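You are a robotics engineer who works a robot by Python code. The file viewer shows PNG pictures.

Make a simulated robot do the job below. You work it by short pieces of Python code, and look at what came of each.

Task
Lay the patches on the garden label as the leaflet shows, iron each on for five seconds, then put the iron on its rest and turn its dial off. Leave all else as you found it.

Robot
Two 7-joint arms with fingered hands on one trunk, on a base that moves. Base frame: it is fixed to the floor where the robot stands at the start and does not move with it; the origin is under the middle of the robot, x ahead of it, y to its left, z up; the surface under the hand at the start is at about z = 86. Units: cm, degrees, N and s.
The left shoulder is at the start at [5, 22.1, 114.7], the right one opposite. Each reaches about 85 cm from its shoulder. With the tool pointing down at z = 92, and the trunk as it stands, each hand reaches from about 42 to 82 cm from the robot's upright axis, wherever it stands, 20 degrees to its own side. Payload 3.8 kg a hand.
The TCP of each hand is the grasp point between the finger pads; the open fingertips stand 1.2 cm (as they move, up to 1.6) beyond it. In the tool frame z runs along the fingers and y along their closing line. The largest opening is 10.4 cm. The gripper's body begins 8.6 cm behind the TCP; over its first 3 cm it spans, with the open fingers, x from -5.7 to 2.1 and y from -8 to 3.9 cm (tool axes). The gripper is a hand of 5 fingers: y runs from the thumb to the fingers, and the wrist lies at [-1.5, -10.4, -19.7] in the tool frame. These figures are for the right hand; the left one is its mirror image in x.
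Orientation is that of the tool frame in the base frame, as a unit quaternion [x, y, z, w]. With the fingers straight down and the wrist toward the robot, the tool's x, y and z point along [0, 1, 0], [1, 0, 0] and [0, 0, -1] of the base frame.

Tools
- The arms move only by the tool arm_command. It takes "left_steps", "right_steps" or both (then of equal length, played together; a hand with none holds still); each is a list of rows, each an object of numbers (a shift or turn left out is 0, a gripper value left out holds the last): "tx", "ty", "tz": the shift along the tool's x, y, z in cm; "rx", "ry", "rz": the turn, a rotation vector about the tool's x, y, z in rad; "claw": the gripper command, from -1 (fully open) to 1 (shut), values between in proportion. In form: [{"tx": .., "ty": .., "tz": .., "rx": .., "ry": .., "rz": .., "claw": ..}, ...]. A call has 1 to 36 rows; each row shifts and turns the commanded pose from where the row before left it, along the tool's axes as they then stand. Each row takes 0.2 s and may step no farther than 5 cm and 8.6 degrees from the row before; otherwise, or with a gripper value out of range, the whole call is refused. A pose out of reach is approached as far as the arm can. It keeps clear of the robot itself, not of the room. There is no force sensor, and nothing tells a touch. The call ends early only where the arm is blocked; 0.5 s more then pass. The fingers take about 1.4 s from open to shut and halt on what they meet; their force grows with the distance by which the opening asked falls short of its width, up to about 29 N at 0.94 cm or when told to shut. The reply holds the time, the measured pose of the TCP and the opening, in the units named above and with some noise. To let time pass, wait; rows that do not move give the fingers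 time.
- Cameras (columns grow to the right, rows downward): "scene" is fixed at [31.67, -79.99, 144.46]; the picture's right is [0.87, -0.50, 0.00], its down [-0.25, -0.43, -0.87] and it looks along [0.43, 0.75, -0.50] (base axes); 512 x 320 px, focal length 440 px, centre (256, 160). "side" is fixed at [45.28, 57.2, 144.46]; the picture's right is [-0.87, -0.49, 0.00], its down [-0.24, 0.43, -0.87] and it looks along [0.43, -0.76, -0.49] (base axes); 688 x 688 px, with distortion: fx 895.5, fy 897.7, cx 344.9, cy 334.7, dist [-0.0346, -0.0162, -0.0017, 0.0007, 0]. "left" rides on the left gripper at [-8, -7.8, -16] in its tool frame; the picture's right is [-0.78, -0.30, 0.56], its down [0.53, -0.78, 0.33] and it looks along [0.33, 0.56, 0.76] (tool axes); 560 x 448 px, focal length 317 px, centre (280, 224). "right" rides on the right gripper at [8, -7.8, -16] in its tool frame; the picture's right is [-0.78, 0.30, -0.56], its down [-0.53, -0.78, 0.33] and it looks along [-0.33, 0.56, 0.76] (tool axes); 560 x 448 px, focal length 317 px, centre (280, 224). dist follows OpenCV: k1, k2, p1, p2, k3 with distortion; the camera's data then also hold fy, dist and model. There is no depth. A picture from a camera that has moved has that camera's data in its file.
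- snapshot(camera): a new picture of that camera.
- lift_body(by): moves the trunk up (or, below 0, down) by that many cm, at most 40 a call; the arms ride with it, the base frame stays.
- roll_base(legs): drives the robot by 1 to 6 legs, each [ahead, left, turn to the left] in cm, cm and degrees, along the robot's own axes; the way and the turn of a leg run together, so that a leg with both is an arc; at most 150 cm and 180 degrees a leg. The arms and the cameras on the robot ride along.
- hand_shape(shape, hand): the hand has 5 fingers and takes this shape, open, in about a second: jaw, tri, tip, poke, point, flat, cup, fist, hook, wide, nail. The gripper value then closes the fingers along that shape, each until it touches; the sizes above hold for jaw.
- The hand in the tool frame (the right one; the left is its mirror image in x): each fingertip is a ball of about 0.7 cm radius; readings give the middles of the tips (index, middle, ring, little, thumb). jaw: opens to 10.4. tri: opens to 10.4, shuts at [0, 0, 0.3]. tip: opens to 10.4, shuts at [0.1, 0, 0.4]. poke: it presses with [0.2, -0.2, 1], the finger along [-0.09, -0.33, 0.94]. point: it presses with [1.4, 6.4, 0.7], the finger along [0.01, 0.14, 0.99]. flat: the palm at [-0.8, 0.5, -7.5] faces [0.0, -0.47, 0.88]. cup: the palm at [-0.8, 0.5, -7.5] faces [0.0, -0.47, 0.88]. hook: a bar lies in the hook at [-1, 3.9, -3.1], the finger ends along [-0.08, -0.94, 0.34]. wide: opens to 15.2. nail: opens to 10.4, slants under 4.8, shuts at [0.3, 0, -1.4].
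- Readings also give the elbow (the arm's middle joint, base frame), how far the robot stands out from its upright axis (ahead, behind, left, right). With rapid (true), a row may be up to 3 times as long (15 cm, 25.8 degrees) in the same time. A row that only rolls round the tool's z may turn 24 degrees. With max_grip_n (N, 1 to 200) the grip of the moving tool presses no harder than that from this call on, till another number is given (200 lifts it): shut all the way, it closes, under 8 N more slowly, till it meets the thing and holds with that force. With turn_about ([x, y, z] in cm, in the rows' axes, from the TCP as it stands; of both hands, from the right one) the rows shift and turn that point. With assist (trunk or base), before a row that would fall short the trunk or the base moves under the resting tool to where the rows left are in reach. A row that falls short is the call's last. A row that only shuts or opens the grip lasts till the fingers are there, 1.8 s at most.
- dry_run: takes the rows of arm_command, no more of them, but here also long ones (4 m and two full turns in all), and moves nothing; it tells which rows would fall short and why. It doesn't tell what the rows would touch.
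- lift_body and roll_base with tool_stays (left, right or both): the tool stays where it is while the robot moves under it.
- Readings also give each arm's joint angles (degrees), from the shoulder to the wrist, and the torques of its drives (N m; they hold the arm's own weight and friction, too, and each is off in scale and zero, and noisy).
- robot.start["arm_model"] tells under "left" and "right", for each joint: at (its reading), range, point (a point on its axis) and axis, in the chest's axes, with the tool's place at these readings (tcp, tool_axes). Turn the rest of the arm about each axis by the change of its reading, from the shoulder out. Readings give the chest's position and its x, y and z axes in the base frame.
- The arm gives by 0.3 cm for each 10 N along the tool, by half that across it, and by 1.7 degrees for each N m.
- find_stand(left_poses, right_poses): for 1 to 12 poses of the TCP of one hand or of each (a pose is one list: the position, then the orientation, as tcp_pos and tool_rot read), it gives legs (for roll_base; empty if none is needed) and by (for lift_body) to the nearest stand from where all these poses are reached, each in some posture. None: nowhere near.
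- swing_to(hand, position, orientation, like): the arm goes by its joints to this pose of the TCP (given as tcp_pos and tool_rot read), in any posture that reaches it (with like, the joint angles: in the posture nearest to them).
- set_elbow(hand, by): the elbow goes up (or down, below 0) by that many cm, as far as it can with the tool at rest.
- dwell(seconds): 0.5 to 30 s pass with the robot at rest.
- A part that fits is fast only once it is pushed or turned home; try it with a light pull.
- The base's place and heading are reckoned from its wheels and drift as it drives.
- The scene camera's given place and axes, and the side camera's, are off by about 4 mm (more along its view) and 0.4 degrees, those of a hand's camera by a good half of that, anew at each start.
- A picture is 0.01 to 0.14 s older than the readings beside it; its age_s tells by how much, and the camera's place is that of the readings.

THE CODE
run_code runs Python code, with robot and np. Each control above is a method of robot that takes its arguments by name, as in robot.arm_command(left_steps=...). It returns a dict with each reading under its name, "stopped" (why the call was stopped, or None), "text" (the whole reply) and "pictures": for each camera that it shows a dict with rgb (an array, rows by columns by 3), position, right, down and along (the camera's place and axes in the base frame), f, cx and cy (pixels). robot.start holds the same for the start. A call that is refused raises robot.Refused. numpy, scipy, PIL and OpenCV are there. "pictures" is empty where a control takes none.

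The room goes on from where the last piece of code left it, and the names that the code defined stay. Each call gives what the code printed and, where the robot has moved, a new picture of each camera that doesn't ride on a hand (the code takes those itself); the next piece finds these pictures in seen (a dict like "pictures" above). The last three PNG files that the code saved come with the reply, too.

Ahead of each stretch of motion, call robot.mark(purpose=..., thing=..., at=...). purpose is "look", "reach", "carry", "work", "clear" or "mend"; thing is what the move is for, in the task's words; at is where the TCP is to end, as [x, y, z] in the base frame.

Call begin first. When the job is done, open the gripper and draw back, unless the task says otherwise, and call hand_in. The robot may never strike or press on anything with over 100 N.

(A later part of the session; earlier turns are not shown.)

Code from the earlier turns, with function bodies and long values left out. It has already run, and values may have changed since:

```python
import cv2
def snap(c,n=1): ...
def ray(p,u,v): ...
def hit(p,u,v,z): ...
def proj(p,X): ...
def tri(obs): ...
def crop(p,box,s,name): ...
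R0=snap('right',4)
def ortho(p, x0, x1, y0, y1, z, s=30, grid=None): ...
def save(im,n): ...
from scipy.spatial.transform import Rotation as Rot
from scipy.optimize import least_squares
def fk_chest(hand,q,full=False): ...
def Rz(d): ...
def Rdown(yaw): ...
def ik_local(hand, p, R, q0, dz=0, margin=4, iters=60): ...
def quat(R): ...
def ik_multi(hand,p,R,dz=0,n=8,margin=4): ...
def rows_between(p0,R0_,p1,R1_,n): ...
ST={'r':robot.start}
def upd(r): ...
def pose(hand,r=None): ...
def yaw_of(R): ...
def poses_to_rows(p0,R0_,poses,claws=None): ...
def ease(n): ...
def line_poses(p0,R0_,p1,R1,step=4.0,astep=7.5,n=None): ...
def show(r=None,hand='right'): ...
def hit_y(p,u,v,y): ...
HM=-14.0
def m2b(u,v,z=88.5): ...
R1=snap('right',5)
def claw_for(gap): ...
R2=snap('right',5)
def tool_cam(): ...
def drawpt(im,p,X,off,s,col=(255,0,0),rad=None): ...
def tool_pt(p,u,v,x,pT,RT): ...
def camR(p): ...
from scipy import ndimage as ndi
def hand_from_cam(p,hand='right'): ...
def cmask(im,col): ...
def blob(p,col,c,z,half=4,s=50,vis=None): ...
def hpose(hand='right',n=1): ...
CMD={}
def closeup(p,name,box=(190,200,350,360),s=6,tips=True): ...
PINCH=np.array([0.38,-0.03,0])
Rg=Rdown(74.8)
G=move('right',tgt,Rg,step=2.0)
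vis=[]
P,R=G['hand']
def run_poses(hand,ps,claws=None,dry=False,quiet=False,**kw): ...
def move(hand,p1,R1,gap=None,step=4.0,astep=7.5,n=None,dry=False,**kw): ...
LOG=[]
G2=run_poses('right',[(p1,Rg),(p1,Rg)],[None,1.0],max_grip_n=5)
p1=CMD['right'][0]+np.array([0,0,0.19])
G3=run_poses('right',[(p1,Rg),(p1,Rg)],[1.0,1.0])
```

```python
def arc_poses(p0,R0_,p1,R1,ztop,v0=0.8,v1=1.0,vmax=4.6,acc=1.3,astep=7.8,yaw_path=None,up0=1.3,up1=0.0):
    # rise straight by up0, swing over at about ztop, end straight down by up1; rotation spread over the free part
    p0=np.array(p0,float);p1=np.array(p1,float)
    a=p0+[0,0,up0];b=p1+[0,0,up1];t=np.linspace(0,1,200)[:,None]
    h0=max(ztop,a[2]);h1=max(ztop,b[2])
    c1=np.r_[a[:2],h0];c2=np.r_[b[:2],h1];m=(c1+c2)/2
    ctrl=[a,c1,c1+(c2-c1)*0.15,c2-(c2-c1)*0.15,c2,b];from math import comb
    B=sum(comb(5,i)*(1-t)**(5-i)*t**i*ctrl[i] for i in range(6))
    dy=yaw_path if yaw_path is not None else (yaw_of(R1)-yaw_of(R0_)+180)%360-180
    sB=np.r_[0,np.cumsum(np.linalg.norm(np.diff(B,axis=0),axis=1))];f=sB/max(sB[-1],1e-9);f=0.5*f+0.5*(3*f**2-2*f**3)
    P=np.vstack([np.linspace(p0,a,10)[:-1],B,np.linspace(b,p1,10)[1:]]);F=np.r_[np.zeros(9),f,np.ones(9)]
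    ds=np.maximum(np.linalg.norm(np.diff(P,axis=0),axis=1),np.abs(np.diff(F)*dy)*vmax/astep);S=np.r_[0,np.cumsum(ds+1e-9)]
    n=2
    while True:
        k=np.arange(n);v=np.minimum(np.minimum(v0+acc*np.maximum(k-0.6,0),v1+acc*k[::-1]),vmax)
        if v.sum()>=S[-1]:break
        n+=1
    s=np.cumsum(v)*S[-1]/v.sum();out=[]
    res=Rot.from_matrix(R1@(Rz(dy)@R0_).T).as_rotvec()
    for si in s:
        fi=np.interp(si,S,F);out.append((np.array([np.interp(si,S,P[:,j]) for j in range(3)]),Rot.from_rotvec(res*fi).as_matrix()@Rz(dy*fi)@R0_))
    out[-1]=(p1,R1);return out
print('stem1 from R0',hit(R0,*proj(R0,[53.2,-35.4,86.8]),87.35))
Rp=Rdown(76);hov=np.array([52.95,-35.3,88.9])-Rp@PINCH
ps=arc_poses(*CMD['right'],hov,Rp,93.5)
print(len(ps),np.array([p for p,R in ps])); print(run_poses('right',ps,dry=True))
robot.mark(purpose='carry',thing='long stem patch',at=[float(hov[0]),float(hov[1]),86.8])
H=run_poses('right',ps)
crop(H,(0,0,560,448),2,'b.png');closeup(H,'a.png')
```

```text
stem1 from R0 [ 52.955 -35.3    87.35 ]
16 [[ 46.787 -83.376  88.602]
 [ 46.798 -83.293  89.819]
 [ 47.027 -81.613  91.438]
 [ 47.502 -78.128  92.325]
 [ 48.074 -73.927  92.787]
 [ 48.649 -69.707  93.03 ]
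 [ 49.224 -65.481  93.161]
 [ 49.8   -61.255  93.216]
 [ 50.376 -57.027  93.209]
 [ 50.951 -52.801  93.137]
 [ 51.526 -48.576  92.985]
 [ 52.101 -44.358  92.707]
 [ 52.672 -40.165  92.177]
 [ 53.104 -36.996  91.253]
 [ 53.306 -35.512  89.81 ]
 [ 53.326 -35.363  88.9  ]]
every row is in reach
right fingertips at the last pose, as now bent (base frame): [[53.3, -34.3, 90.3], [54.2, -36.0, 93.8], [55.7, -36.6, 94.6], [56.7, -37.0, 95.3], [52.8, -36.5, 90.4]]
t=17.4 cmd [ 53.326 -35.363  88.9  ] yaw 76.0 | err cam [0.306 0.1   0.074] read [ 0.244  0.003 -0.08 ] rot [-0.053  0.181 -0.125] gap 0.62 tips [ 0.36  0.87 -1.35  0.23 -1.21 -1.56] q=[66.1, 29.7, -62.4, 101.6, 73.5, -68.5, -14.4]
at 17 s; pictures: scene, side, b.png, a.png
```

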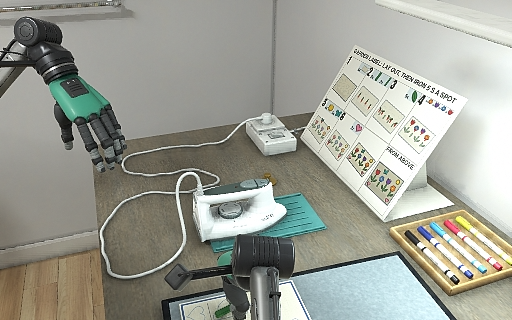

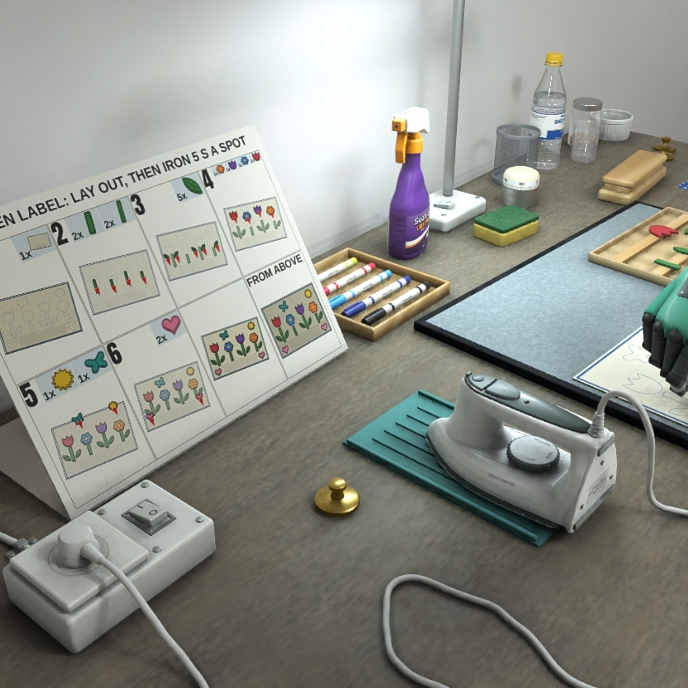

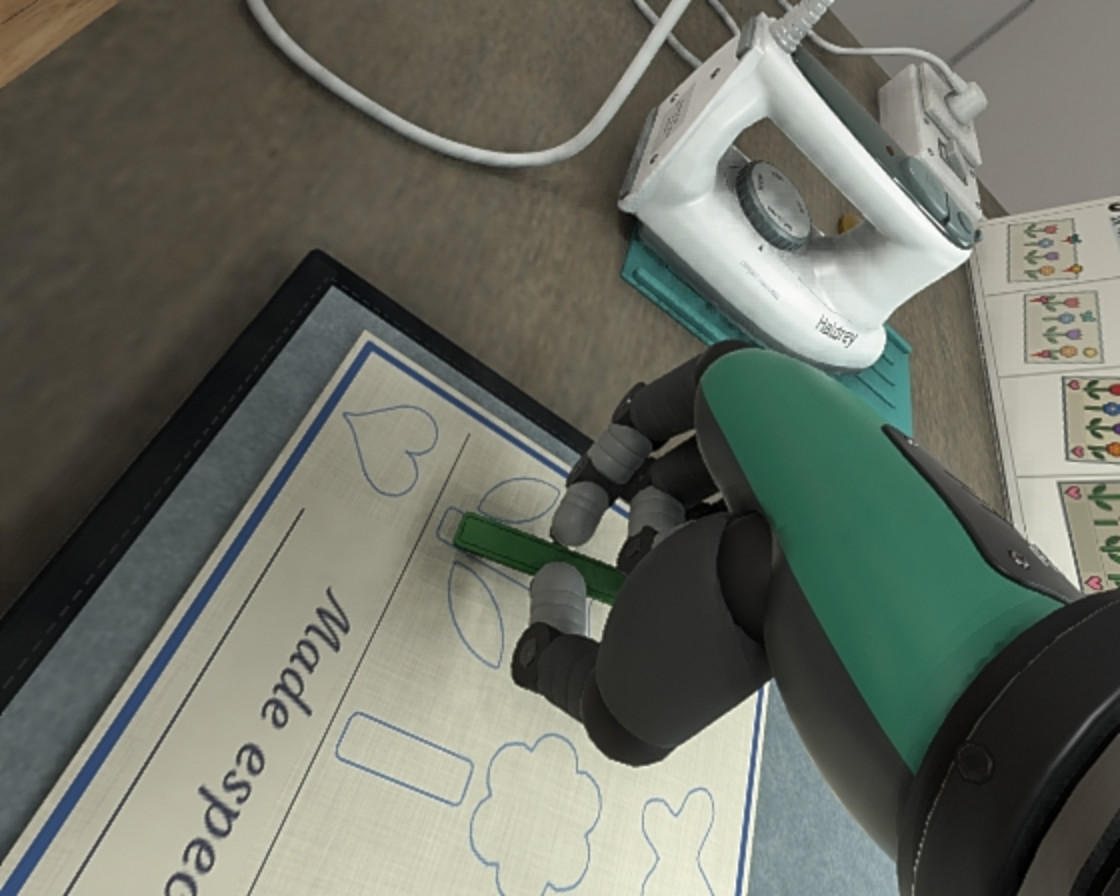

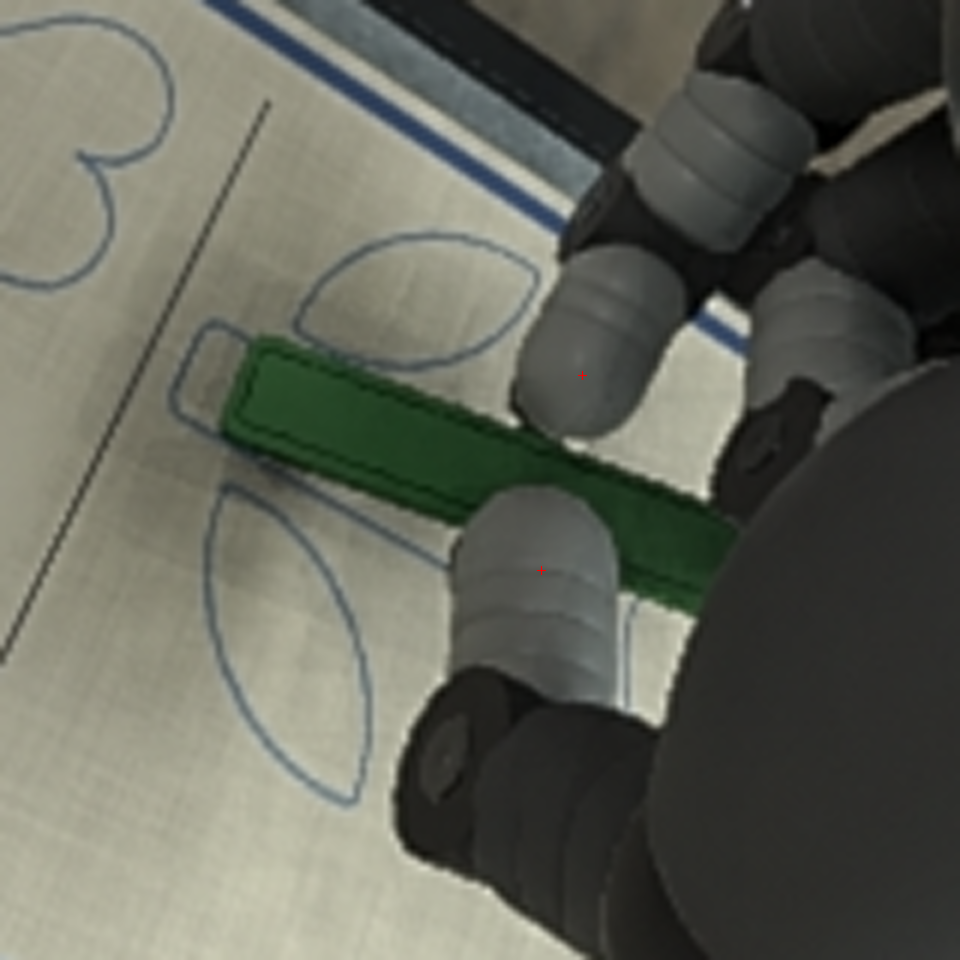

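```python
ZL=87.35
def ortho_uv(p,u0,u1,v0,v1,z,s=40,ang=HM,d=(0,0,0)):
    H_=int(round((u1-u0)*s));W_=int(round((v1-v0)*s))
    us=u1-np.arange(H_)/s; vs=v1-np.arange(W_)/s
    X=np.stack(np.broadcast_arrays(us[:,None],vs[None,:],z),-1)@Rz(ang).T+np.array(d)
    uv=proj(p,X).astype(np.float32)
    return cv2.remap(p['rgb'],uv[...,0],uv[...,1],cv2.INTER_CUBIC)
BOX=(50,74,-47,-15)
ims=[ortho_uv(p,*BOX,ZL,25) for p in (R0,R2,H,R1)]
save(np.vstack([np.hstack(ims[:2]),np.hstack(ims[2:])]),'a.png')
Cs=snap('scene',4); crop(Cs,(160,250,320,320),7,'b.png')
```

```text
at 17 s; pictures: a.png, b.png
```

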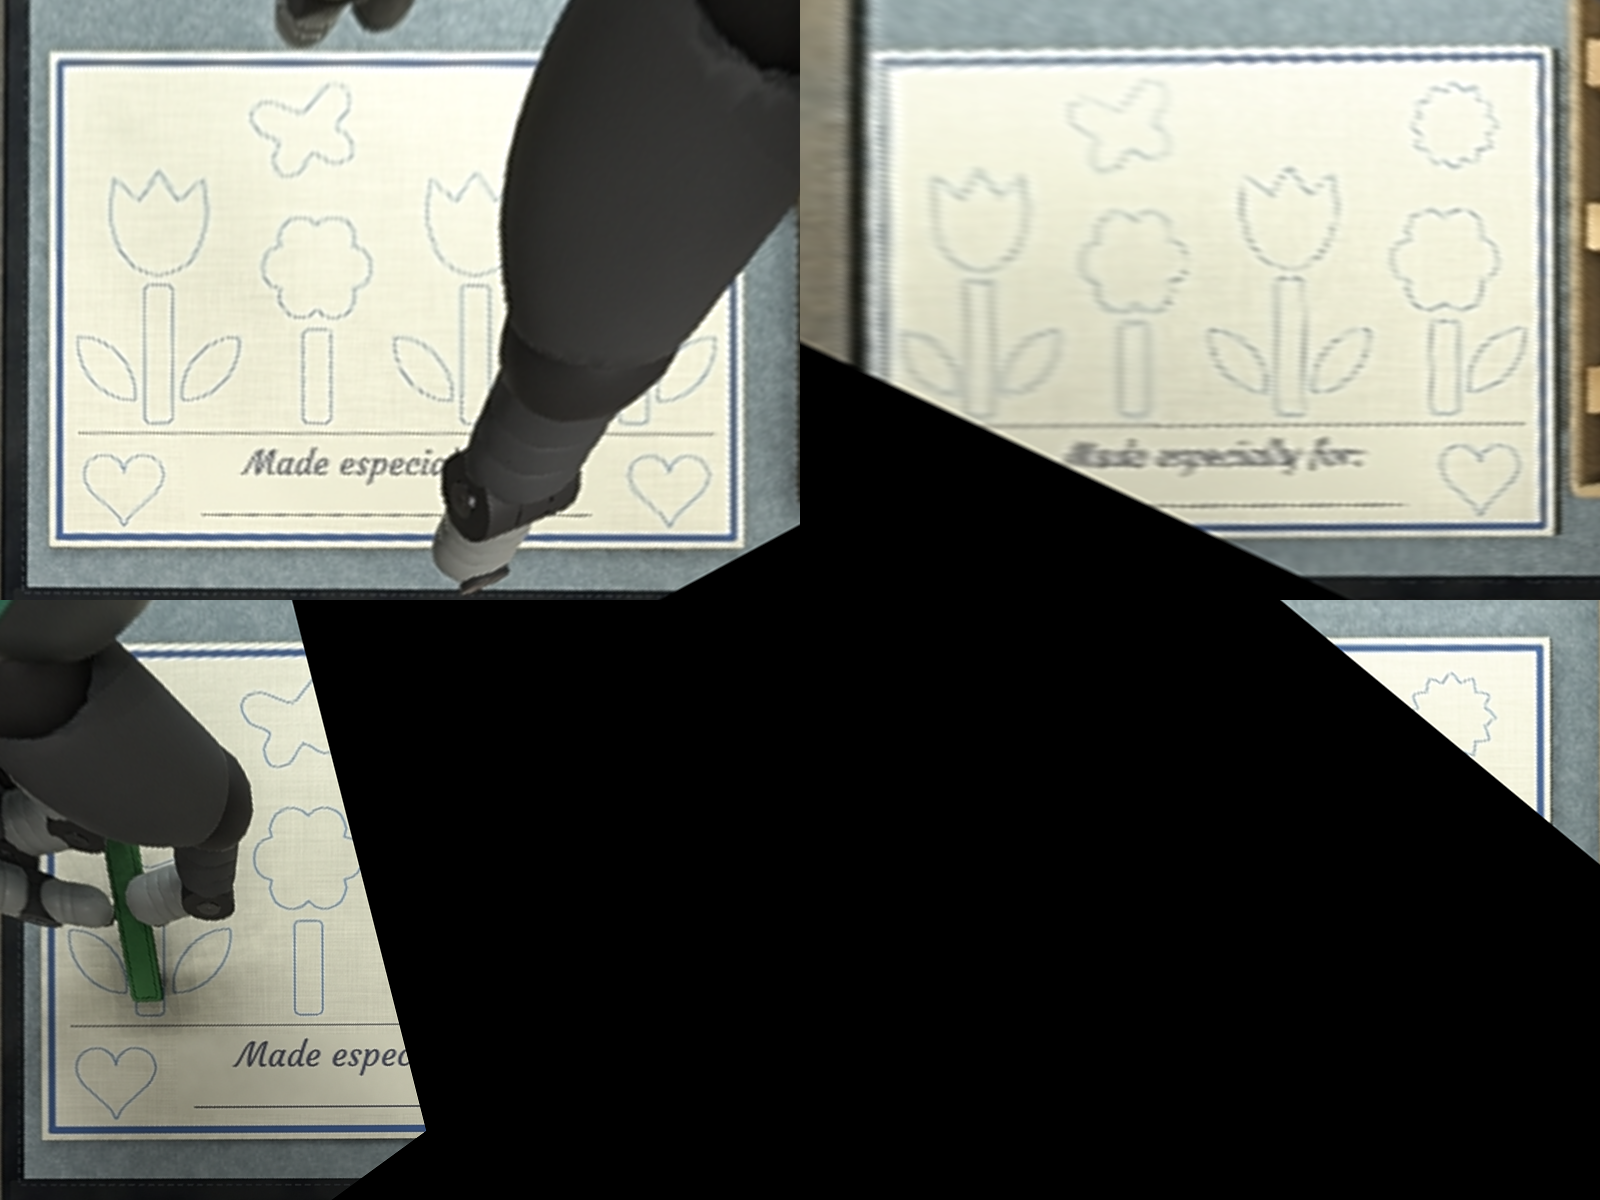

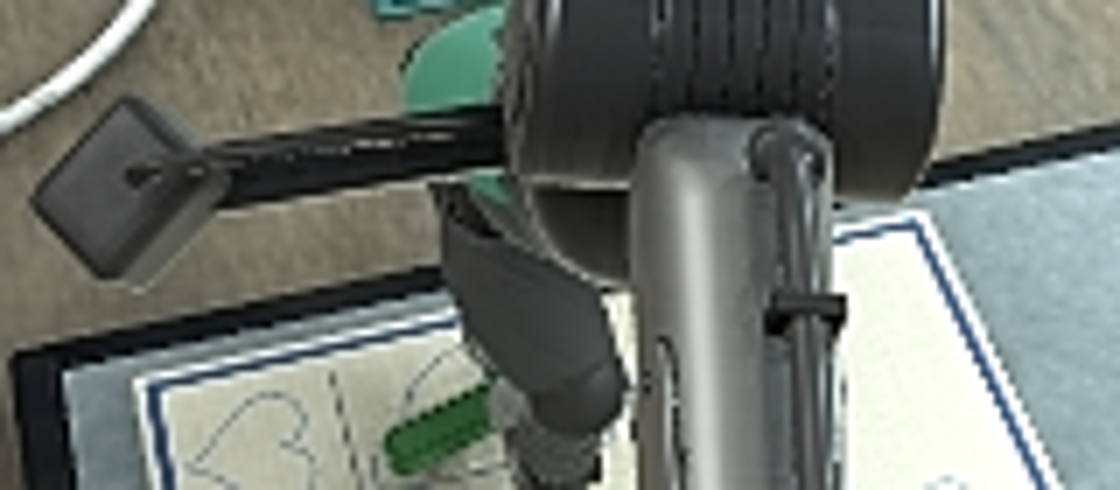

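```python
def ridge_img(im,k):
    Rr=im[...,0].astype(np.float32);ker=cv2.getStructuringElement(cv2.MORPH_ELLIPSE,(k,k))
    bg=cv2.morphologyEx(cv2.GaussianBlur(Rr,(0,0),0.6),cv2.MORPH_CLOSE,ker)
    return np.clip((bg-Rr)/np.maximum(bg,20),0,1)
def resample(C,n=None,ds=0.05):
    C=np.vstack([C,C[:1]]);s=np.r_[0,np.cumsum(np.linalg.norm(np.diff(C,axis=0),axis=1))];n=n or int(s[-1]/ds);t=np.arange(n)*s[-1]/n
    return np.c_[np.interp(t,s,C[:,0]),np.interp(t,s,C[:,1])]
def normals(C):
    T=np.roll(C,-2,0)-np.roll(C,2,0);T/=np.linalg.norm(T,axis=1)[:,None];N=np.c_[T[:,1],-T[:,0]]
    A=0.5*np.sum(C[:,0]*np.roll(C[:,1],-1)-C[:,1]*np.roll(C[:,0],-1));return N*np.sign(A)
def centroid(C):
    x,y=C.T;x1,y1=np.roll(x,-1),np.roll(y,-1);cr=x*y1-x1*y;A=cr.sum()/2
    return np.array([((x+x1)*cr).sum(),((y+y1)*cr).sum()])/(6*A)
def trace(p,c,half=3.3,s=60,sig=2.0,vis=None):
    box=(c[0]-half,c[0]+half,c[1]-half,c[1]+half);im=ortho_uv(p,*box,ZL,s)
    r=cv2.GaussianBlur(ridge_img(im,25),(0,0),sig);ci=int(half*s)
    best=None
    for th in np.linspace(0.02,0.3,57):
        lab,n=ndi.label(r<th);k=lab[ci,ci]
        if k==0: continue
        m=lab==k
        if m[0].any() or m[-1].any() or m[:,0].any() or m[:,-1].any(): break
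        if best is not None and best.sum()>2*s*s and m.sum()>1.15*best.sum(): break
        best=ndi.binary_fill_holes(m)
    cont=max(cv2.findContours(best.astype(np.uint8),cv2.RETR_EXTERNAL,cv2.CHAIN_APPROX_NONE)[0],key=len)[:,0].astype(float)
    C=ndi.gaussian_filter1d(resample(cont,ds=1.5),3,axis=0,mode='wrap')
    for it in range(3):
        N=normals(C);o=np.arange(-4,7.1,0.5)
        val=ndi.map_coordinates(r,[(C[:,1,None]+N[:,1,None]*o),(C[:,0,None]+N[:,0,None]*o)],order=1)
        d=o[val.argmax(1)];C=ndi.gaussian_filter1d(resample(C+N*ndi.median_filter(d,5,mode='wrap')[:,None],ds=1.5),1.5,axis=0,mode='wrap')
    if vis is not None:
        v=im.copy();cv2.polylines(v,[np.round(C*16).astype(np.int32)],True,(255,0,0),1,shift=4);vis.append(v)
    return resample(np.c_[box[1]-C[:,1]/s,box[3]-C[:,0]/s])
def px2uv(x,y): return (74-y/25,-15-x/25)
vis=[];TR={}
for nm,p,c in [('heart',H,px2uv(116,478)),('leaf',H,px2uv(202,360)),('stemS',H,px2uv(309,368)),('stemL',R0,px2uv(159,354)),('tulip',R0,px2uv(159,230)),('flower',R0,px2uv(317,268)),('fly',R0,px2uv(305,130)),('leaf0',R0,px2uv(107,368))]:
    C=trace(p,c,vis=vis);TR[nm]=C;mu=centroid(C);print(nm,mu,np.ptp(C,axis=0))
save(np.vstack([np.hstack(vis[:4]),np.hstack(vis[4:])]),'a.png')
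```

```text
heart [ 54.903 -19.454] [2.604 3.015]
leaf [ 59.588 -23.06 ] [2.541 2.291]
stemS [ 59.311 -27.326] [3.76  1.133]
stemL [ 59.868 -21.323] [5.54  1.135]
tulip [ 64.977 -21.329] [4.081 3.852]
flower [ 63.315 -27.659] [4.    4.312]
fly [ 68.799 -27.24 ] [3.666 4.033]
leaf0 [ 59.275 -19.242] [2.5   2.294]
at 17 s; pictures: a.png
```

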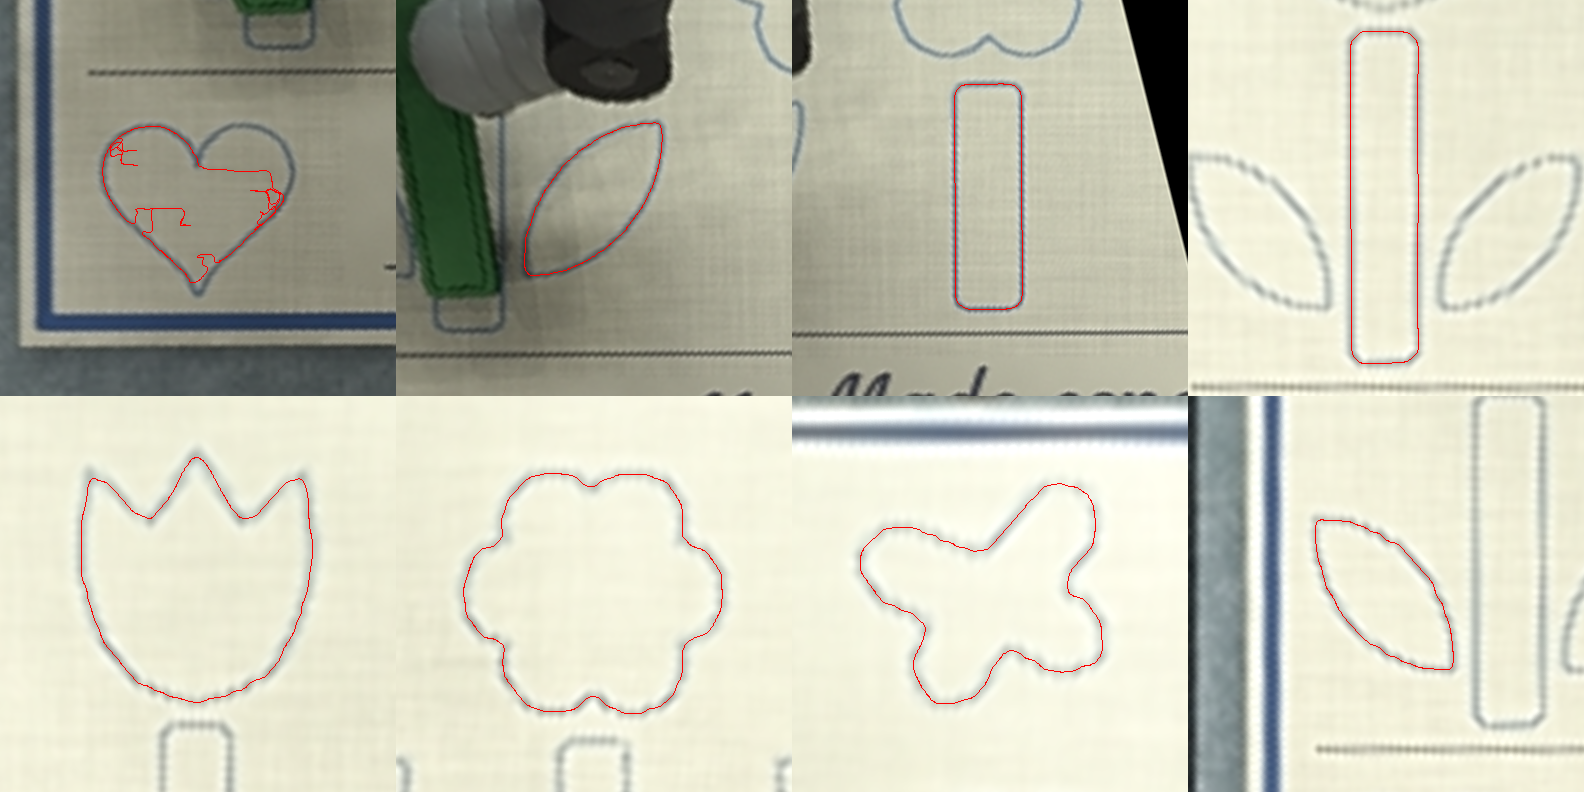

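```python
def trace2(p,c,half=3.3,s=60,th=0.08):
    box=(c[0]-half,c[0]+half,c[1]-half,c[1]+half);im=ortho_uv(p,*box,ZL,s)
    r=cv2.GaussianBlur(ridge_img(im,25),(0,0),2.0);ci=int(half*s)
    lab,n=ndi.label(r<th);best=ndi.binary_fill_holes(lab==lab[ci,ci])
    cont=max(cv2.findContours(best.astype(np.uint8),cv2.RETR_EXTERNAL,cv2.CHAIN_APPROX_NONE)[0],key=len)[:,0].astype(float)
    C=ndi.gaussian_filter1d(resample(cont,ds=1.5),3,axis=0,mode='wrap')
    for it in range(3):
        N=normals(C);o=np.arange(-4,7.1,0.5)
        val=ndi.map_coordinates(r,[(C[:,1,None]+N[:,1,None]*o),(C[:,0,None]+N[:,0,None]*o)],order=1)
        d=o[val.argmax(1)];C=ndi.gaussian_filter1d(resample(C+N*ndi.median_filter(d,5,mode='wrap')[:,None],ds=1.5),1.5,axis=0,mode='wrap')
    return resample(np.c_[box[1]-C[:,1]/s,box[3]-C[:,0]/s])
TR['heart']=trace2(H,px2uv(116,478),th=0.12);print(np.ptp(TR['heart'],axis=0),centroid(TR['heart']))
def R2d(d): return Rz(d)[:2,:2]
TPL={k:TR[k]-centroid(TR[k]) for k in ['heart','leaf','stemS','stemL','tulip','flower','fly']}
w,V=np.linalg.eigh(np.cov(TPL['leaf'].T));a=V[:,1]*np.sign(V[0,1]);la=np.degrees(np.arctan2(a[1],a[0]));print('leaf angle',la)
TPL['leaf']=TPL['leaf']@R2d(-la).T;print('leaf size',np.ptp(TPL['leaf'],axis=0))
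TPL['sun']=resample(np.array([[(1.76 if i%2==0 else 1.42)*np.cos(i*np.pi/12),(1.76 if i%2==0 else 1.42)*np.sin(i*np.pi/12)] for i in range(24)]))
MAP={'stem1':['stemL',59.87,-21.32,0],'stem2':['stemS',59.0,-27.66,0],'stem3':['stemL',59.87,-34.0,0],'stem4':['stemS',59.0,-40.34,0],
'leaf1':['leaf',59.28,-19.24,42],'leaf2':['leaf',59.28,-23.4,-42],'leaf3':['leaf',59.28,-31.92,42],'leaf4':['leaf',59.28,-36.08,-42],'leaf5':['leaf',59.28,-42.42,-42],
'red':['tulip',64.98,-21.33,0],'blue':['flower',63.32,-27.66,0],'purple':['tulip',64.98,-34.0,0],'orange':['flower',63.32,-40.34,0],
'fly':['fly',68.8,-27.24,0],'sun':['sun',68.85,-40.7,0],'heart1':['heart',54.75,-19.93,0],'heart2':['heart',54.75,-41.75,0]}
# straight printed lines: (u0,v0,u1,v1)
LINES={'ground':[56.68,-18.4,56.68,-43.3],'sign':[53.42,-23.3,53.42,-38.4],'bn':[52.5,-17.8,52.5,-44],'bf':[71.48,-17.8,71.48,-44],'bl':[53,-17.38,71,-17.38],'br':[53,-44.38,71,-44.38]}
def shape_pts(k,u,v,th,sub=2):
    C=TPL[k];N=normals(C);return C[::sub]@R2d(th).T+[u,v],N[::sub]@R2d(th).T
def map_pts(skip=()):
    Ps=[];Ns=[];ids=[]
    for nm,(k,u,v,th) in MAP.items():
        if nm in skip: continue
        P_,N=shape_pts(k,u,v,th);Ps.append(P_);Ns.append(N);ids+=[nm]*len(P_)
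    for nm,l in LINES.items():
        a,b=np.array(l[:2]),np.array(l[2:]);n=int(np.linalg.norm(b-a)/0.15);P_=np.linspace(a,b,n);t=(b-a)/np.linalg.norm(b-a)
        Ps.append(P_);Ns.append(np.tile([-t[1],t[0]],(n,1)));ids+=[nm]*n
    return np.vstack(Ps),np.vstack(Ns),np.array(ids)
LC=np.array([62,-31.,0])
def lab2w(UV,x,h=0.0):
    # x: du,dv,dz,dyaw,tilt u,tilt v (deg)
    UV=np.atleast_2d(UV);X=np.c_[UV,np.full(len(UV),h)]-LC
    X=X@Rot.from_rotvec(np.radians([x[4],x[5],x[3]])).as_matrix().T+LC+[x[0],x[1],ZL+x[2]]
    return X@Rz(HM).T
def edge_meas(p,x,P_,N,rng_):
    if 'ridge' not in p:
        p['ridge']=cv2.GaussianBlur(ridge_img(p['rgb'],11),(0,0),0.5)
        bg=cv2.morphologyEx(p['rgb'],cv2.MORPH_CLOSE,cv2.getStructuringElement(cv2.MORPH_ELLIPSE,(11,11))).astype(np.float32)
        ok=(bg[...,0]>85)&(bg[...,0]-bg[...,2]>0.02*bg[...,0])&(bg[...,0]-bg[...,2]<0.27*bg[...,0])&(np.abs(bg[...,0]-bg[...,1])<0.07*bg[...,0])
        ok|=(bg.min(-1)>225)
        p['ok']=ndi.binary_erosion(ok,iterations=1)
    o=np.linspace(-rng_,rng_,31)
    Q=(P_[:,None]+N[:,None]*o[None,:,None]).reshape(-1,2);uv=proj(p,lab2w(Q,x))
    val=ndi.map_coordinates(p['ridge'],[uv[:,1],uv[:,0]],order=1,cval=0).reshape(len(P_),-1)
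    ok=ndi.map_coordinates(p['ok'].astype(np.float32),[uv[:,1],uv[:,0]],order=0,cval=0).reshape(len(P_),-1)
    j=(val*(1-0.3*(o/rng_)**2)).argmax(1);pk=val[np.arange(len(j)),j]
    good=(pk>0.07)&(j>1)&(j<29)&(ok[np.arange(len(j)),j]>0)&(ok.mean(1)>0.75)
    w=np.clip(val-0.55*pk[:,None],0,None)*(np.abs(o[None]-o[j][:,None])<0.2);d=(w*o).sum(1)/np.maximum(w.sum(1),1e-9)
    return good,proj(p,lab2w(P_+N*d[:,None],x)),d
def w2lab(p,uv,x,h=0.0):
    O=lab2w([[0,0],[1,0],[0,1]],x,h);e1,e2=O[1]-O[0],O[2]-O[0];n=np.cross(e1,e2);c=np.array(p['position'])
    d=((uv[:,0]-p['cx'])/p['f'])[:,None]*p['right']+((uv[:,1]-p['cy'])/p['f'])[:,None]*p['down']+p['along']
    X=c+d*(((O[0]-c)@n)/(d@n))[:,None]-O[0];return np.c_[X@e1,X@e2]
def register(p,x0=None,skip=(),ranges=(0.6,0.35,0.22,0.22),tilt_s=0.15):
    P_,N,ids=map_pts(skip);x=np.array(x0 if x0 is not None else np.zeros(6),float)
    for rg in ranges:
        g,uv,d=edge_meas(p,x,P_,N,rg);Pg,Ng,uvg=P_[g],N[g],uv[g]
        dist=np.linalg.norm(lab2w(Pg,x)-p['position'],axis=1);wt=20/dist
        f=lambda y:np.r_[((w2lab(p,uvg,y)-Pg)*Ng).sum(1)*wt,y[4:]*0.05/tilt_s]
        s=least_squares(f,x,loss='soft_l1',f_scale=0.03);x=s.x
    res=((w2lab(p,uvg,x)-Pg)*Ng).sum(1);p['lab']=x;p['labres']=(ids[g],Pg,Ng,res,wt)
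    return x,g.sum(),np.median(np.abs(res))
for nm,p,x0 in [('R0',R0,None),('H',H,[0.33,0.3,0,0,0,0]),('R2',R2,[0.35,-0.4,0,0,0,0]),('R1',R1,[0.5,-0.3,0,0,0,0])]:
    print(nm,register(p,x0))
def labview(p,s=30,box=(51,73,-46,-16),h=0.0,extra=None,draw=True):
    u0,u1,v0,v1=box;us=u1-np.arange(int((u1-u0)*s))/s;vs=v1-np.arange(int((v1-v0)*s))/s
    UV=np.stack(np.broadcast_arrays(us[:,None],vs[None,:]),-1);uv=proj(p,lab2w(UV.reshape(-1,2),p['lab'],h)).reshape(UV.shape).astype(np.float32)
    im=cv2.remap(p['rgb'],uv[...,0],uv[...,1],cv2.INTER_CUBIC)
    if draw:
        for nm,(k,u,v,th) in MAP.items():
            C,_=shape_pts(k,u,v,th,1);cv2.polylines(im,[np.round(np.c_[(v1-C[:,1])*s,(u1-C[:,0])*s]*16).astype(np.int32)],True,(255,0,0),1,shift=4)
    for C in (extra or []): cv2.polylines(im,[np.round(np.c_[(v1-C[:,1])*s,(u1-C[:,0])*s]*16).astype(np.int32)],True,(255,255,0),1,shift=4)
    return im
ims=[labview(p,26) for p in (R0,R2,H,R1)]
save(np.vstack([np.hstack(ims[:2]),np.hstack(ims[2:])]),'a.png')
```

```text
[2.767 3.16 ] [ 54.999 -19.62 ]
leaf angle -41.14365401710854
leaf size [3.31  1.479]
R0 (array([-0.003, -0.   , -0.006, -0.042,  0.1  , -0.053]), np.int64(1984), np.float64(0.010839440865202991))
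H (array([ 0.357,  0.343,  0.045,  0.358, -0.037, -0.212]), np.int64(831), np.float64(0.011090324836253274))
R2 (array([ 0.315, -0.026, -0.296,  0.266, -0.308, -0.017]), np.int64(1668), np.float64(0.029119263853814633))
R1 (array([ 0.741, -0.115, -0.268, -0.58 , -0.078, -0.079]), np.int64(171), np.float64(0.049455153257675195))
at 17 s; pictures: a.png
```

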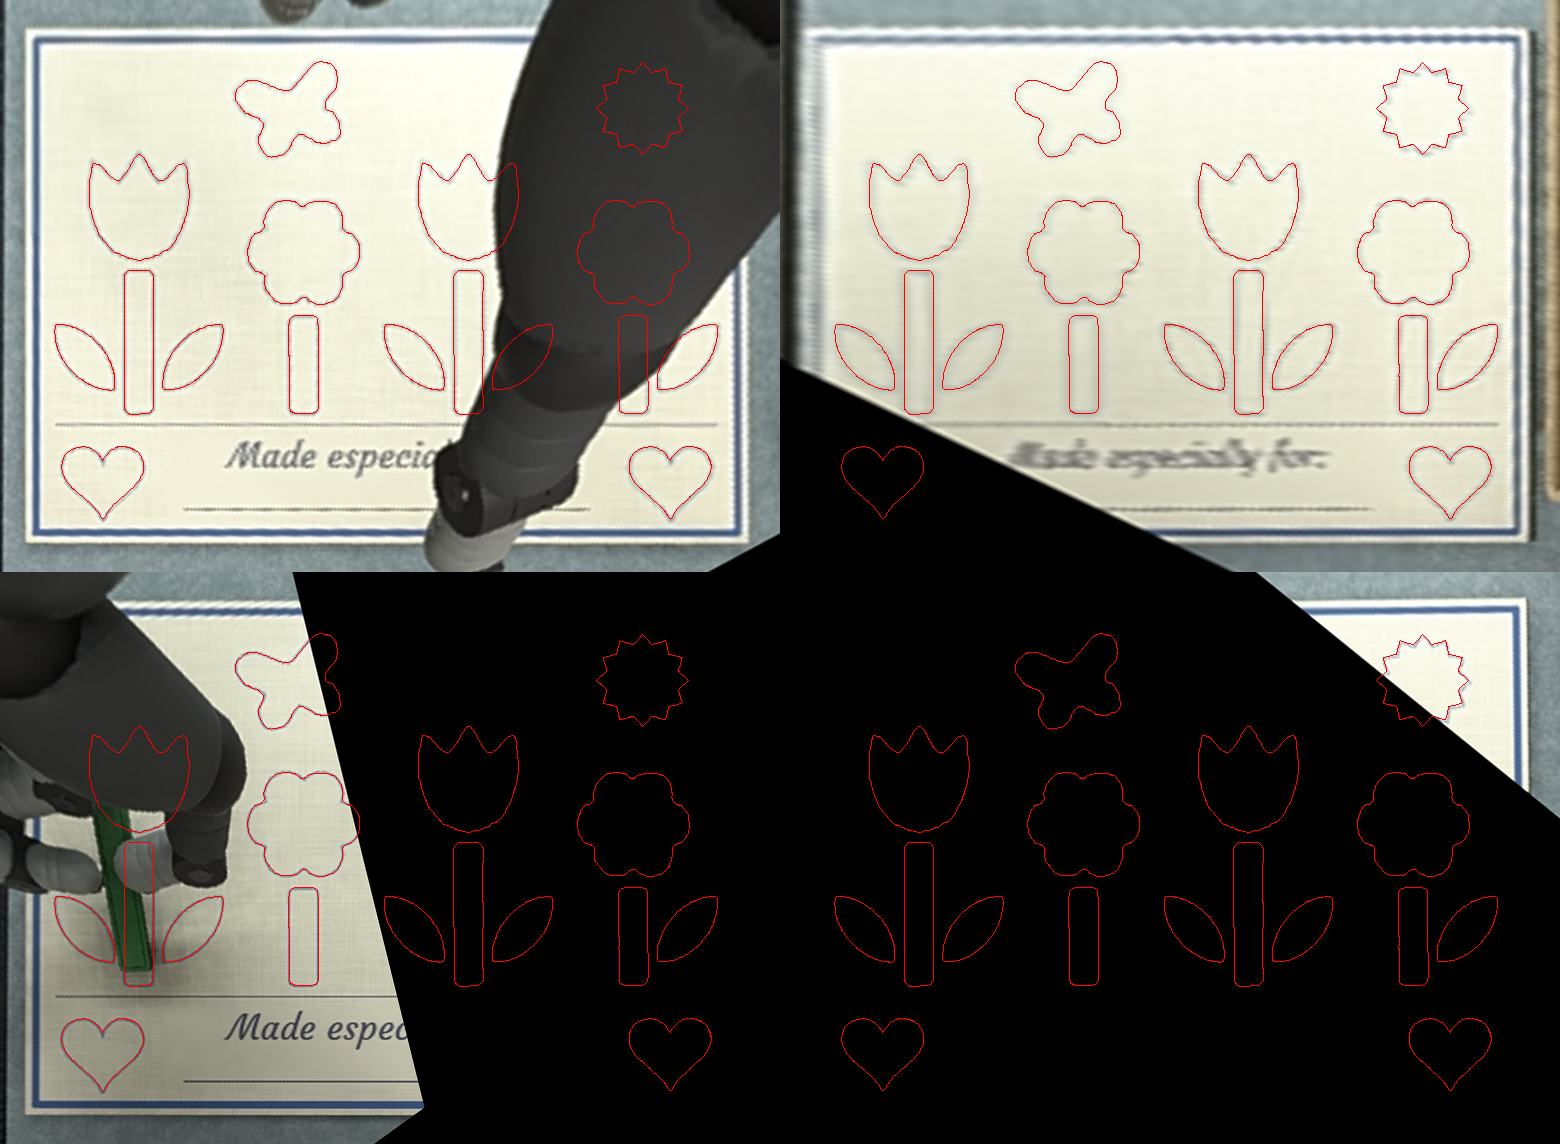

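```python
TH=0.28
def soft_mask(p,col):
    key='m_'+col
    if key not in p:
        big=cv2.resize(p['rgb'],None,fx=3,fy=3,interpolation=cv2.INTER_LINEAR)
        m=cmask(big,col);m=ndi.binary_closing(m,iterations=2);p[key]=cv2.GaussianBlur(m.astype(np.float32),(0,0),1.5)
    return p[key]
def occl(p):
    if 'occ' not in p:
        f=p['rgb'].astype(np.float32);mx=f.max(-1);mn=f.min(-1)
        p['occ']=((f[...,0]-f[...,2]<0.07*f[...,0]+1)&(mx-mn<0.2*mx+4)&(mn<215))
    return p['occ']
def patch_world(k,y,frame,sub=2):
    # y: x,y,z(mid thickness),yaw,roll,pitch in the given frame (origin,axes with z up)
    C=TPL[k][::sub];N=normals(TPL[k])[::sub];O,A=frame
    Rr=A@Rz(y[3])@Rot.from_rotvec(np.radians([y[4],y[5],0])).as_matrix()
    return np.c_[C,np.zeros(len(C))]@Rr.T+O+A@y[:3],np.c_[N,np.zeros(len(N))]@Rr.T,Rr[:,2]
def fit_patch(p,k,col,y0,frame=(np.zeros(3),np.eye(3)),free=(0,1,3),prior=None,ranges=(0.7,0.4,0.25,0.2),vis=None,grow=0.03):
    y=np.array(y0,float);M=soft_mask(p,col);oc=occl(p).astype(np.float32);free=list(free);cam=np.array(p['position'])
    for rg in ranges:
        X,N,up=patch_world(k,y,frame);side=np.where(((cam-X)*N).sum(1)>0,-0.35,0.5)*TH
        X=X+side[:,None]*up+grow*N;o=np.linspace(-rg,rg,41)
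        uv=proj(p,X[:,None]+N[:,None]*o[None,:,None]);val=ndi.map_coordinates(M,[uv[...,1]*3+1,uv[...,0]*3+1],order=1)
        cr=(val[:,:-1]>=0.5)&(val[:,1:]<0.5);cost=np.where(cr,np.abs(o[:-1])[None],9);j=cost.argmin(1);g=cost.min(1)<9;i=np.arange(len(j))
        d=o[j]+(o[1]-o[0])*(val[i,j]-0.5)/np.maximum(val[i,j]-val[i,j+1],1e-6);d=np.where(g,d,0)
        for e in (0.12,0.25):
            uo=proj(p,X+N*(d+e)[:,None]);g&=ndi.map_coordinates(oc,[uo[:,1],uo[:,0]],order=1,cval=1)<0.5
        obs=proj(p,X+N*d[:,None]);n2=proj(p,X+N*0.05)-proj(p,X);T=np.cross(up,N);t2=proj(p,X+T*0.05)-proj(p,X);t2/=np.linalg.norm(t2,axis=1)[:,None];nn=np.c_[t2[:,1],-t2[:,0]]
        def f(z):
            yy=y.copy();yy[free]=z;X2,N2,u2=patch_world(k,yy,frame);r=((proj(p,X2+side[:,None]*u2+grow*N2)-obs)*nn).sum(1)[g]
            return np.r_[r,[(yy[a]-m)/sg for a,(m,sg) in (prior or {}).items()],(z-y[free])*0.01]
        s=least_squares(f,y[free],loss='soft_l1',f_scale=0.7);y[free]=s.x
    if vis is not None:
        X,N,up=patch_world(k,y,frame,1);uv=proj(p,X+0.5*TH*up);c=np.round(uv.mean(0)).astype(int);hw=int(3.6*p['f']/((X.mean(0)-cam)@p['along']));sc=240/hw
        Mx=np.array([[sc,0,240-c[0]*sc],[0,sc,240-c[1]*sc]]);im=cv2.warpAffine(p['rgb'],Mx,(480,480),flags=cv2.INTER_CUBIC)
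        cv2.polylines(im,[np.round((uv*sc+Mx[:,2])*16).astype(np.int32)],True,(255,255,0),1,shift=4)
        for q_ in obs[g]: cv2.circle(im,tuple(np.round(q_*sc+Mx[:,2]).astype(int)),1,(255,0,0),-1)
        vis.append(im)
    return y,g.sum()/len(g),float(np.median(np.abs(s.fun[:g.sum()]))) if g.any() else 9
def hand_frame(p):
    # z up, x = tool y turned by -90 deg (= -tool x), y = tool y
    P,R=p['hand'];return P,R@np.diag([-1,1,-1.])
vis=[]
print('G3',fit_patch(G3,'stemL','green',[-0.4,-0.1,0.85,0,0,0],hand_frame(G3),vis=vis))
print('G',fit_patch(G,'stemL','green',[-0.4,0.1,0.85,0,0,0],hand_frame(G),vis=vis))
print('H',fit_patch(H,'stemL','green',[-0.4,-0.17,0.85,0,0,-20],hand_frame(H),free=(0,1,2,3,4,5),prior={1:(-0.17,0.1),2:(0.85,0.1),4:(0,5)},vis=vis))
save(np.hstack(vis),'a.png')
```

```text
G3 (array([-0.398, -0.06 ,  0.85 , -1.301,  0.   ,  0.   ]), np.float64(0.703125), 0.8706239148733799)
G (array([-0.337,  0.104,  0.85 ,  0.033,  0.   ,  0.   ]), np.float64(0.8828125), 1.0576069064202573)
H (array([ -0.418,  -0.296,   0.811,   0.007, -20.357, -16.803]), np.float64(0.328125), 0.18959798721569693)
at 17 s; pictures: a.png
```

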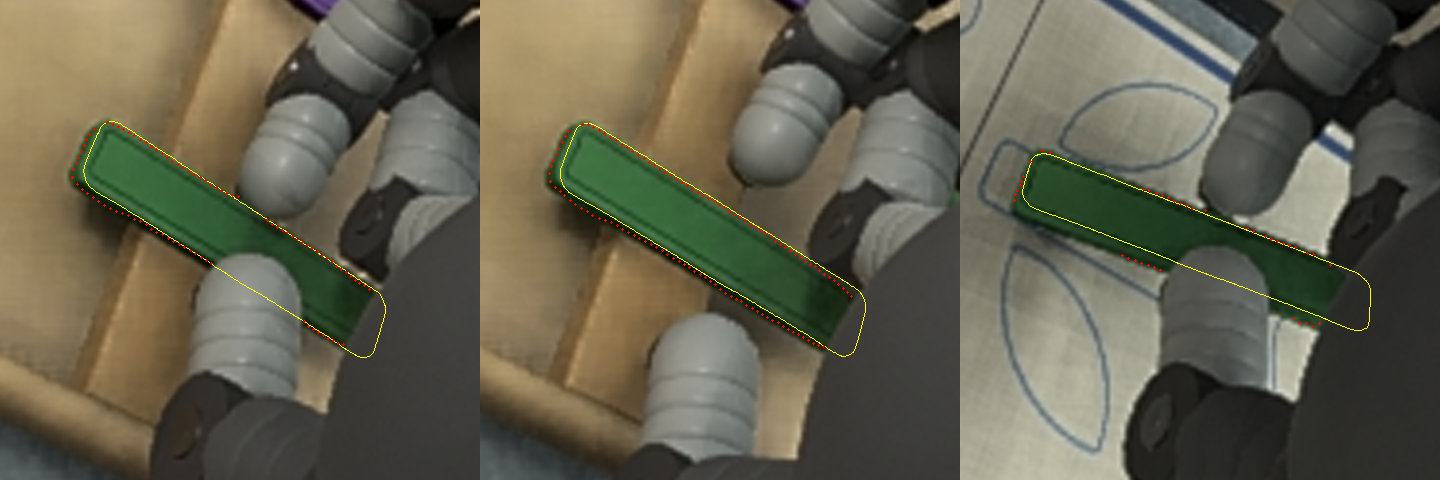

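```python
def place_cmd(p,name,y,zlab,dth=0.0):
    # command that brings the patch (pose y in the hand frame) onto its outline, label plane at height zlab in the hand frame
    k,u,v,th=MAP[name];x=p['lab'];O,A=hand_frame(p)
    T=A.T@(lab2w([[u,v]],x)[0]-O);e=A.T@(lab2w([np.array([u,v])+R2d(th+dth)[:,0]],x)[0]-lab2w([[u,v]],x)[0]);ta=np.degrees(np.arctan2(e[1],e[0]))
    dyaw=(ta-y[3]+180)%360-180
    Pc,Rc=p['cmd'];Ac=Rc@np.diag([-1,1,-1.]);R1=Rdown(yaw_of(Rc)+dyaw);A1=R1@np.diag([-1,1,-1.])
    return Pc+Ac@T-A1@np.array([y[0],y[1],zlab]),R1,T,dyaw
p1,Rp,T,dy=place_cmd(H,'stem1',[-0.40,-0.16,0.85,-1.0],0.62);print(p1,T,dy)
D=move('right',p1,Rp,step=1.2)
print(ST['r']['right_joint torques'])
print(register(D,H['lab'],skip=['stem1']))
def lab_frame(p):
    O=lab2w([[0,0],[1,0],[0,1]],p['lab']);e1,e2=O[1]-O[0],O[2]-O[0];return O[0],np.array([e1,e2,np.cross(e1,e2)]).T
def lab_h(p):
    O,A=hand_frame(p);L,B=lab_frame(p);return -((O-L)@B[:,2])
vis=[];y=fit_patch(D,'stemL','green',[59.87,-21.32,TH/2,0,0,0],lab_frame(D),vis=vis,grow=0.0);print(y,'label height in hand',lab_h(D))
save(np.hstack([vis[0],cv2.resize(labview(D,40,(54,66,-27,-15)),(480,480))]),'a.png');closeup(D,'b.png')
```

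```text
[ 53.424 -34.952  86.686] [-0.4    0.252 -1.594] 1.4825330041818745
t=18.3 cmd [ 53.424 -34.952  86.686] yaw 77.5 | err cam [0.055 0.079 0.228] read [0.046 0.022 0.224] rot [0.043 0.123 0.079] gap 0.76 tips [ 0.43  0.99 -1.48  0.13 -1.18 -1.59] q=[64.6, 29.0, -63.3, 99.7, 73.3, -66.9, -17.6]
[12.2, -0.47, 5.07, 2.21, -0.04, 0.25, -0.09]
(array([ 0.224,  0.466, -0.192,  0.369, -0.022, -0.127]), np.int64(670), np.float64(0.011462672219181166))
(array([ 59.869, -21.326,   0.14 ,   3.829,   0.   ,   0.   ]), np.float64(0.359375), 0.17052206215598034) label height in hand 0.23604466340535593
at 18 s; pictures: scene, side, a.png, b.png
```

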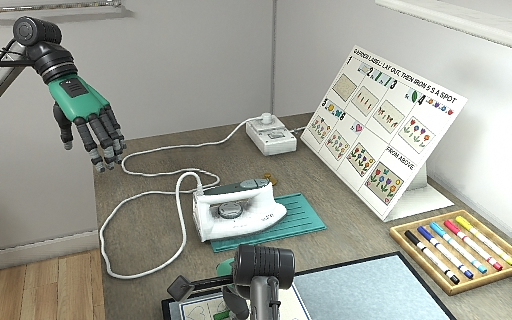

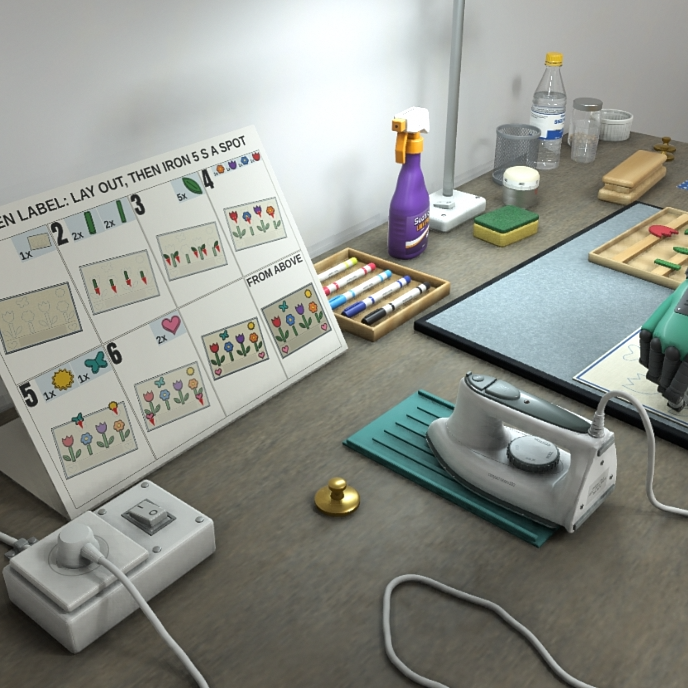

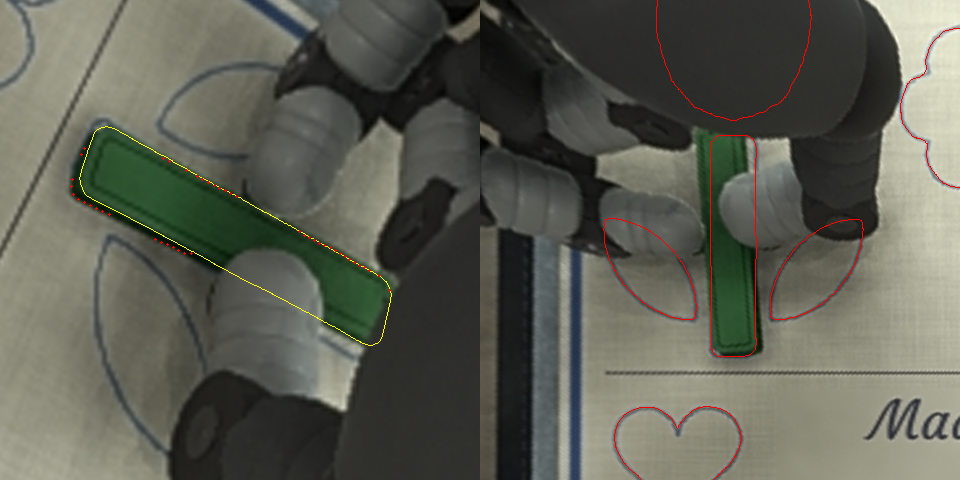

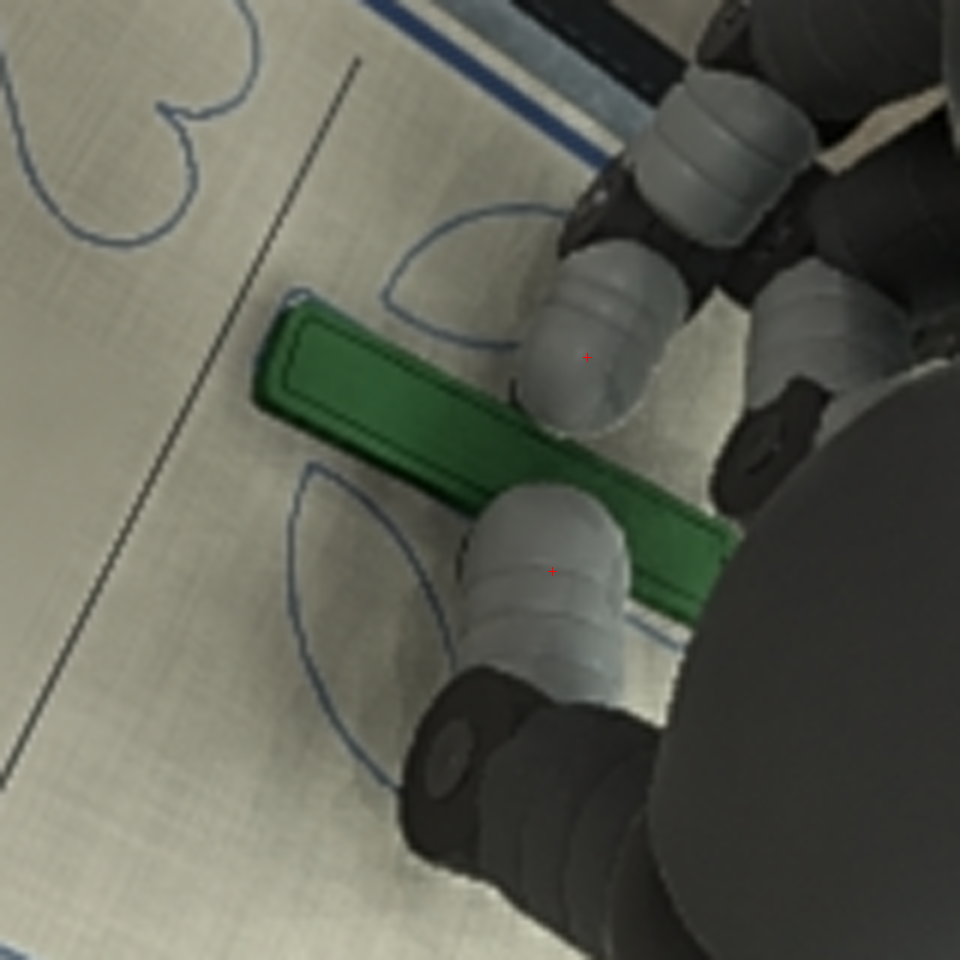

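```python
def turn_about(Pc,Rc,pt_hand,dyaw,shift=(0,0,0)):
    A=Rc@np.diag([-1,1,-1.]);W=Pc+A@np.array(pt_hand);return W+Rz(dyaw)@(Pc-W)+np.array(shift),Rz(dyaw)@Rc
p1,R1_=turn_about(*CMD['right'],[-0.4,-0.15,0],-3.6,[0,0,0.33])
up=np.array([0,0,1.])
ps=[(p1,R1_),(p1,R1_),(p1,R1_),(p1+0.8*up,R1_),(p1+2.2*up,R1_),(p1+3.2*up,R1_)]
robot.mark(purpose='clear',thing='long stem patch',at=list(map(float,ps[-1][0])))
E=run_poses('right',ps,[None,None,claw_for(2.2),None,None,None])
print(ST['r']['right_joint torques'])
print(register(E,D['lab'],skip=['stem1']),lab_h(E))
vis=[];y=fit_patch(E,'stemL','green',[59.87,-21.32,TH/2,0,0,0],lab_frame(E),vis=vis,grow=0.0);print(y)
save(np.hstack([vis[0],cv2.resize(labview(E,40,(54,66,-27,-15)),(480,480))]),'a.png')
```

```text
t=20.7 cmd [ 53.427 -34.978  90.216] yaw 73.9 | err cam [-0.002  0.111 -0.121] read [ 0.113  0.128 -0.046] rot [0.193 0.078 0.276] gap 2.19 tips [ 0.32  1.81 -1.33  0.19 -1.93 -1.43] q=[66.8, 29.2, -61.6, 102.5, 72.3, -69.6, -11.2]
[15.53, -1.13, 7.29, 2.55, 0.17, 0.63, -0.08]
(array([ 0.154,  0.325, -0.089,  0.341, -0.053, -0.042]), np.int64(818), np.float64(0.01005015908988157)) -2.8443516961241246
(array([ 59.916, -21.251,   0.14 ,   2.958,   0.   ,   0.   ]), np.float64(0.2578125), 0.07198040745392892)
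at 21 s; pictures: scene, side, a.png
```

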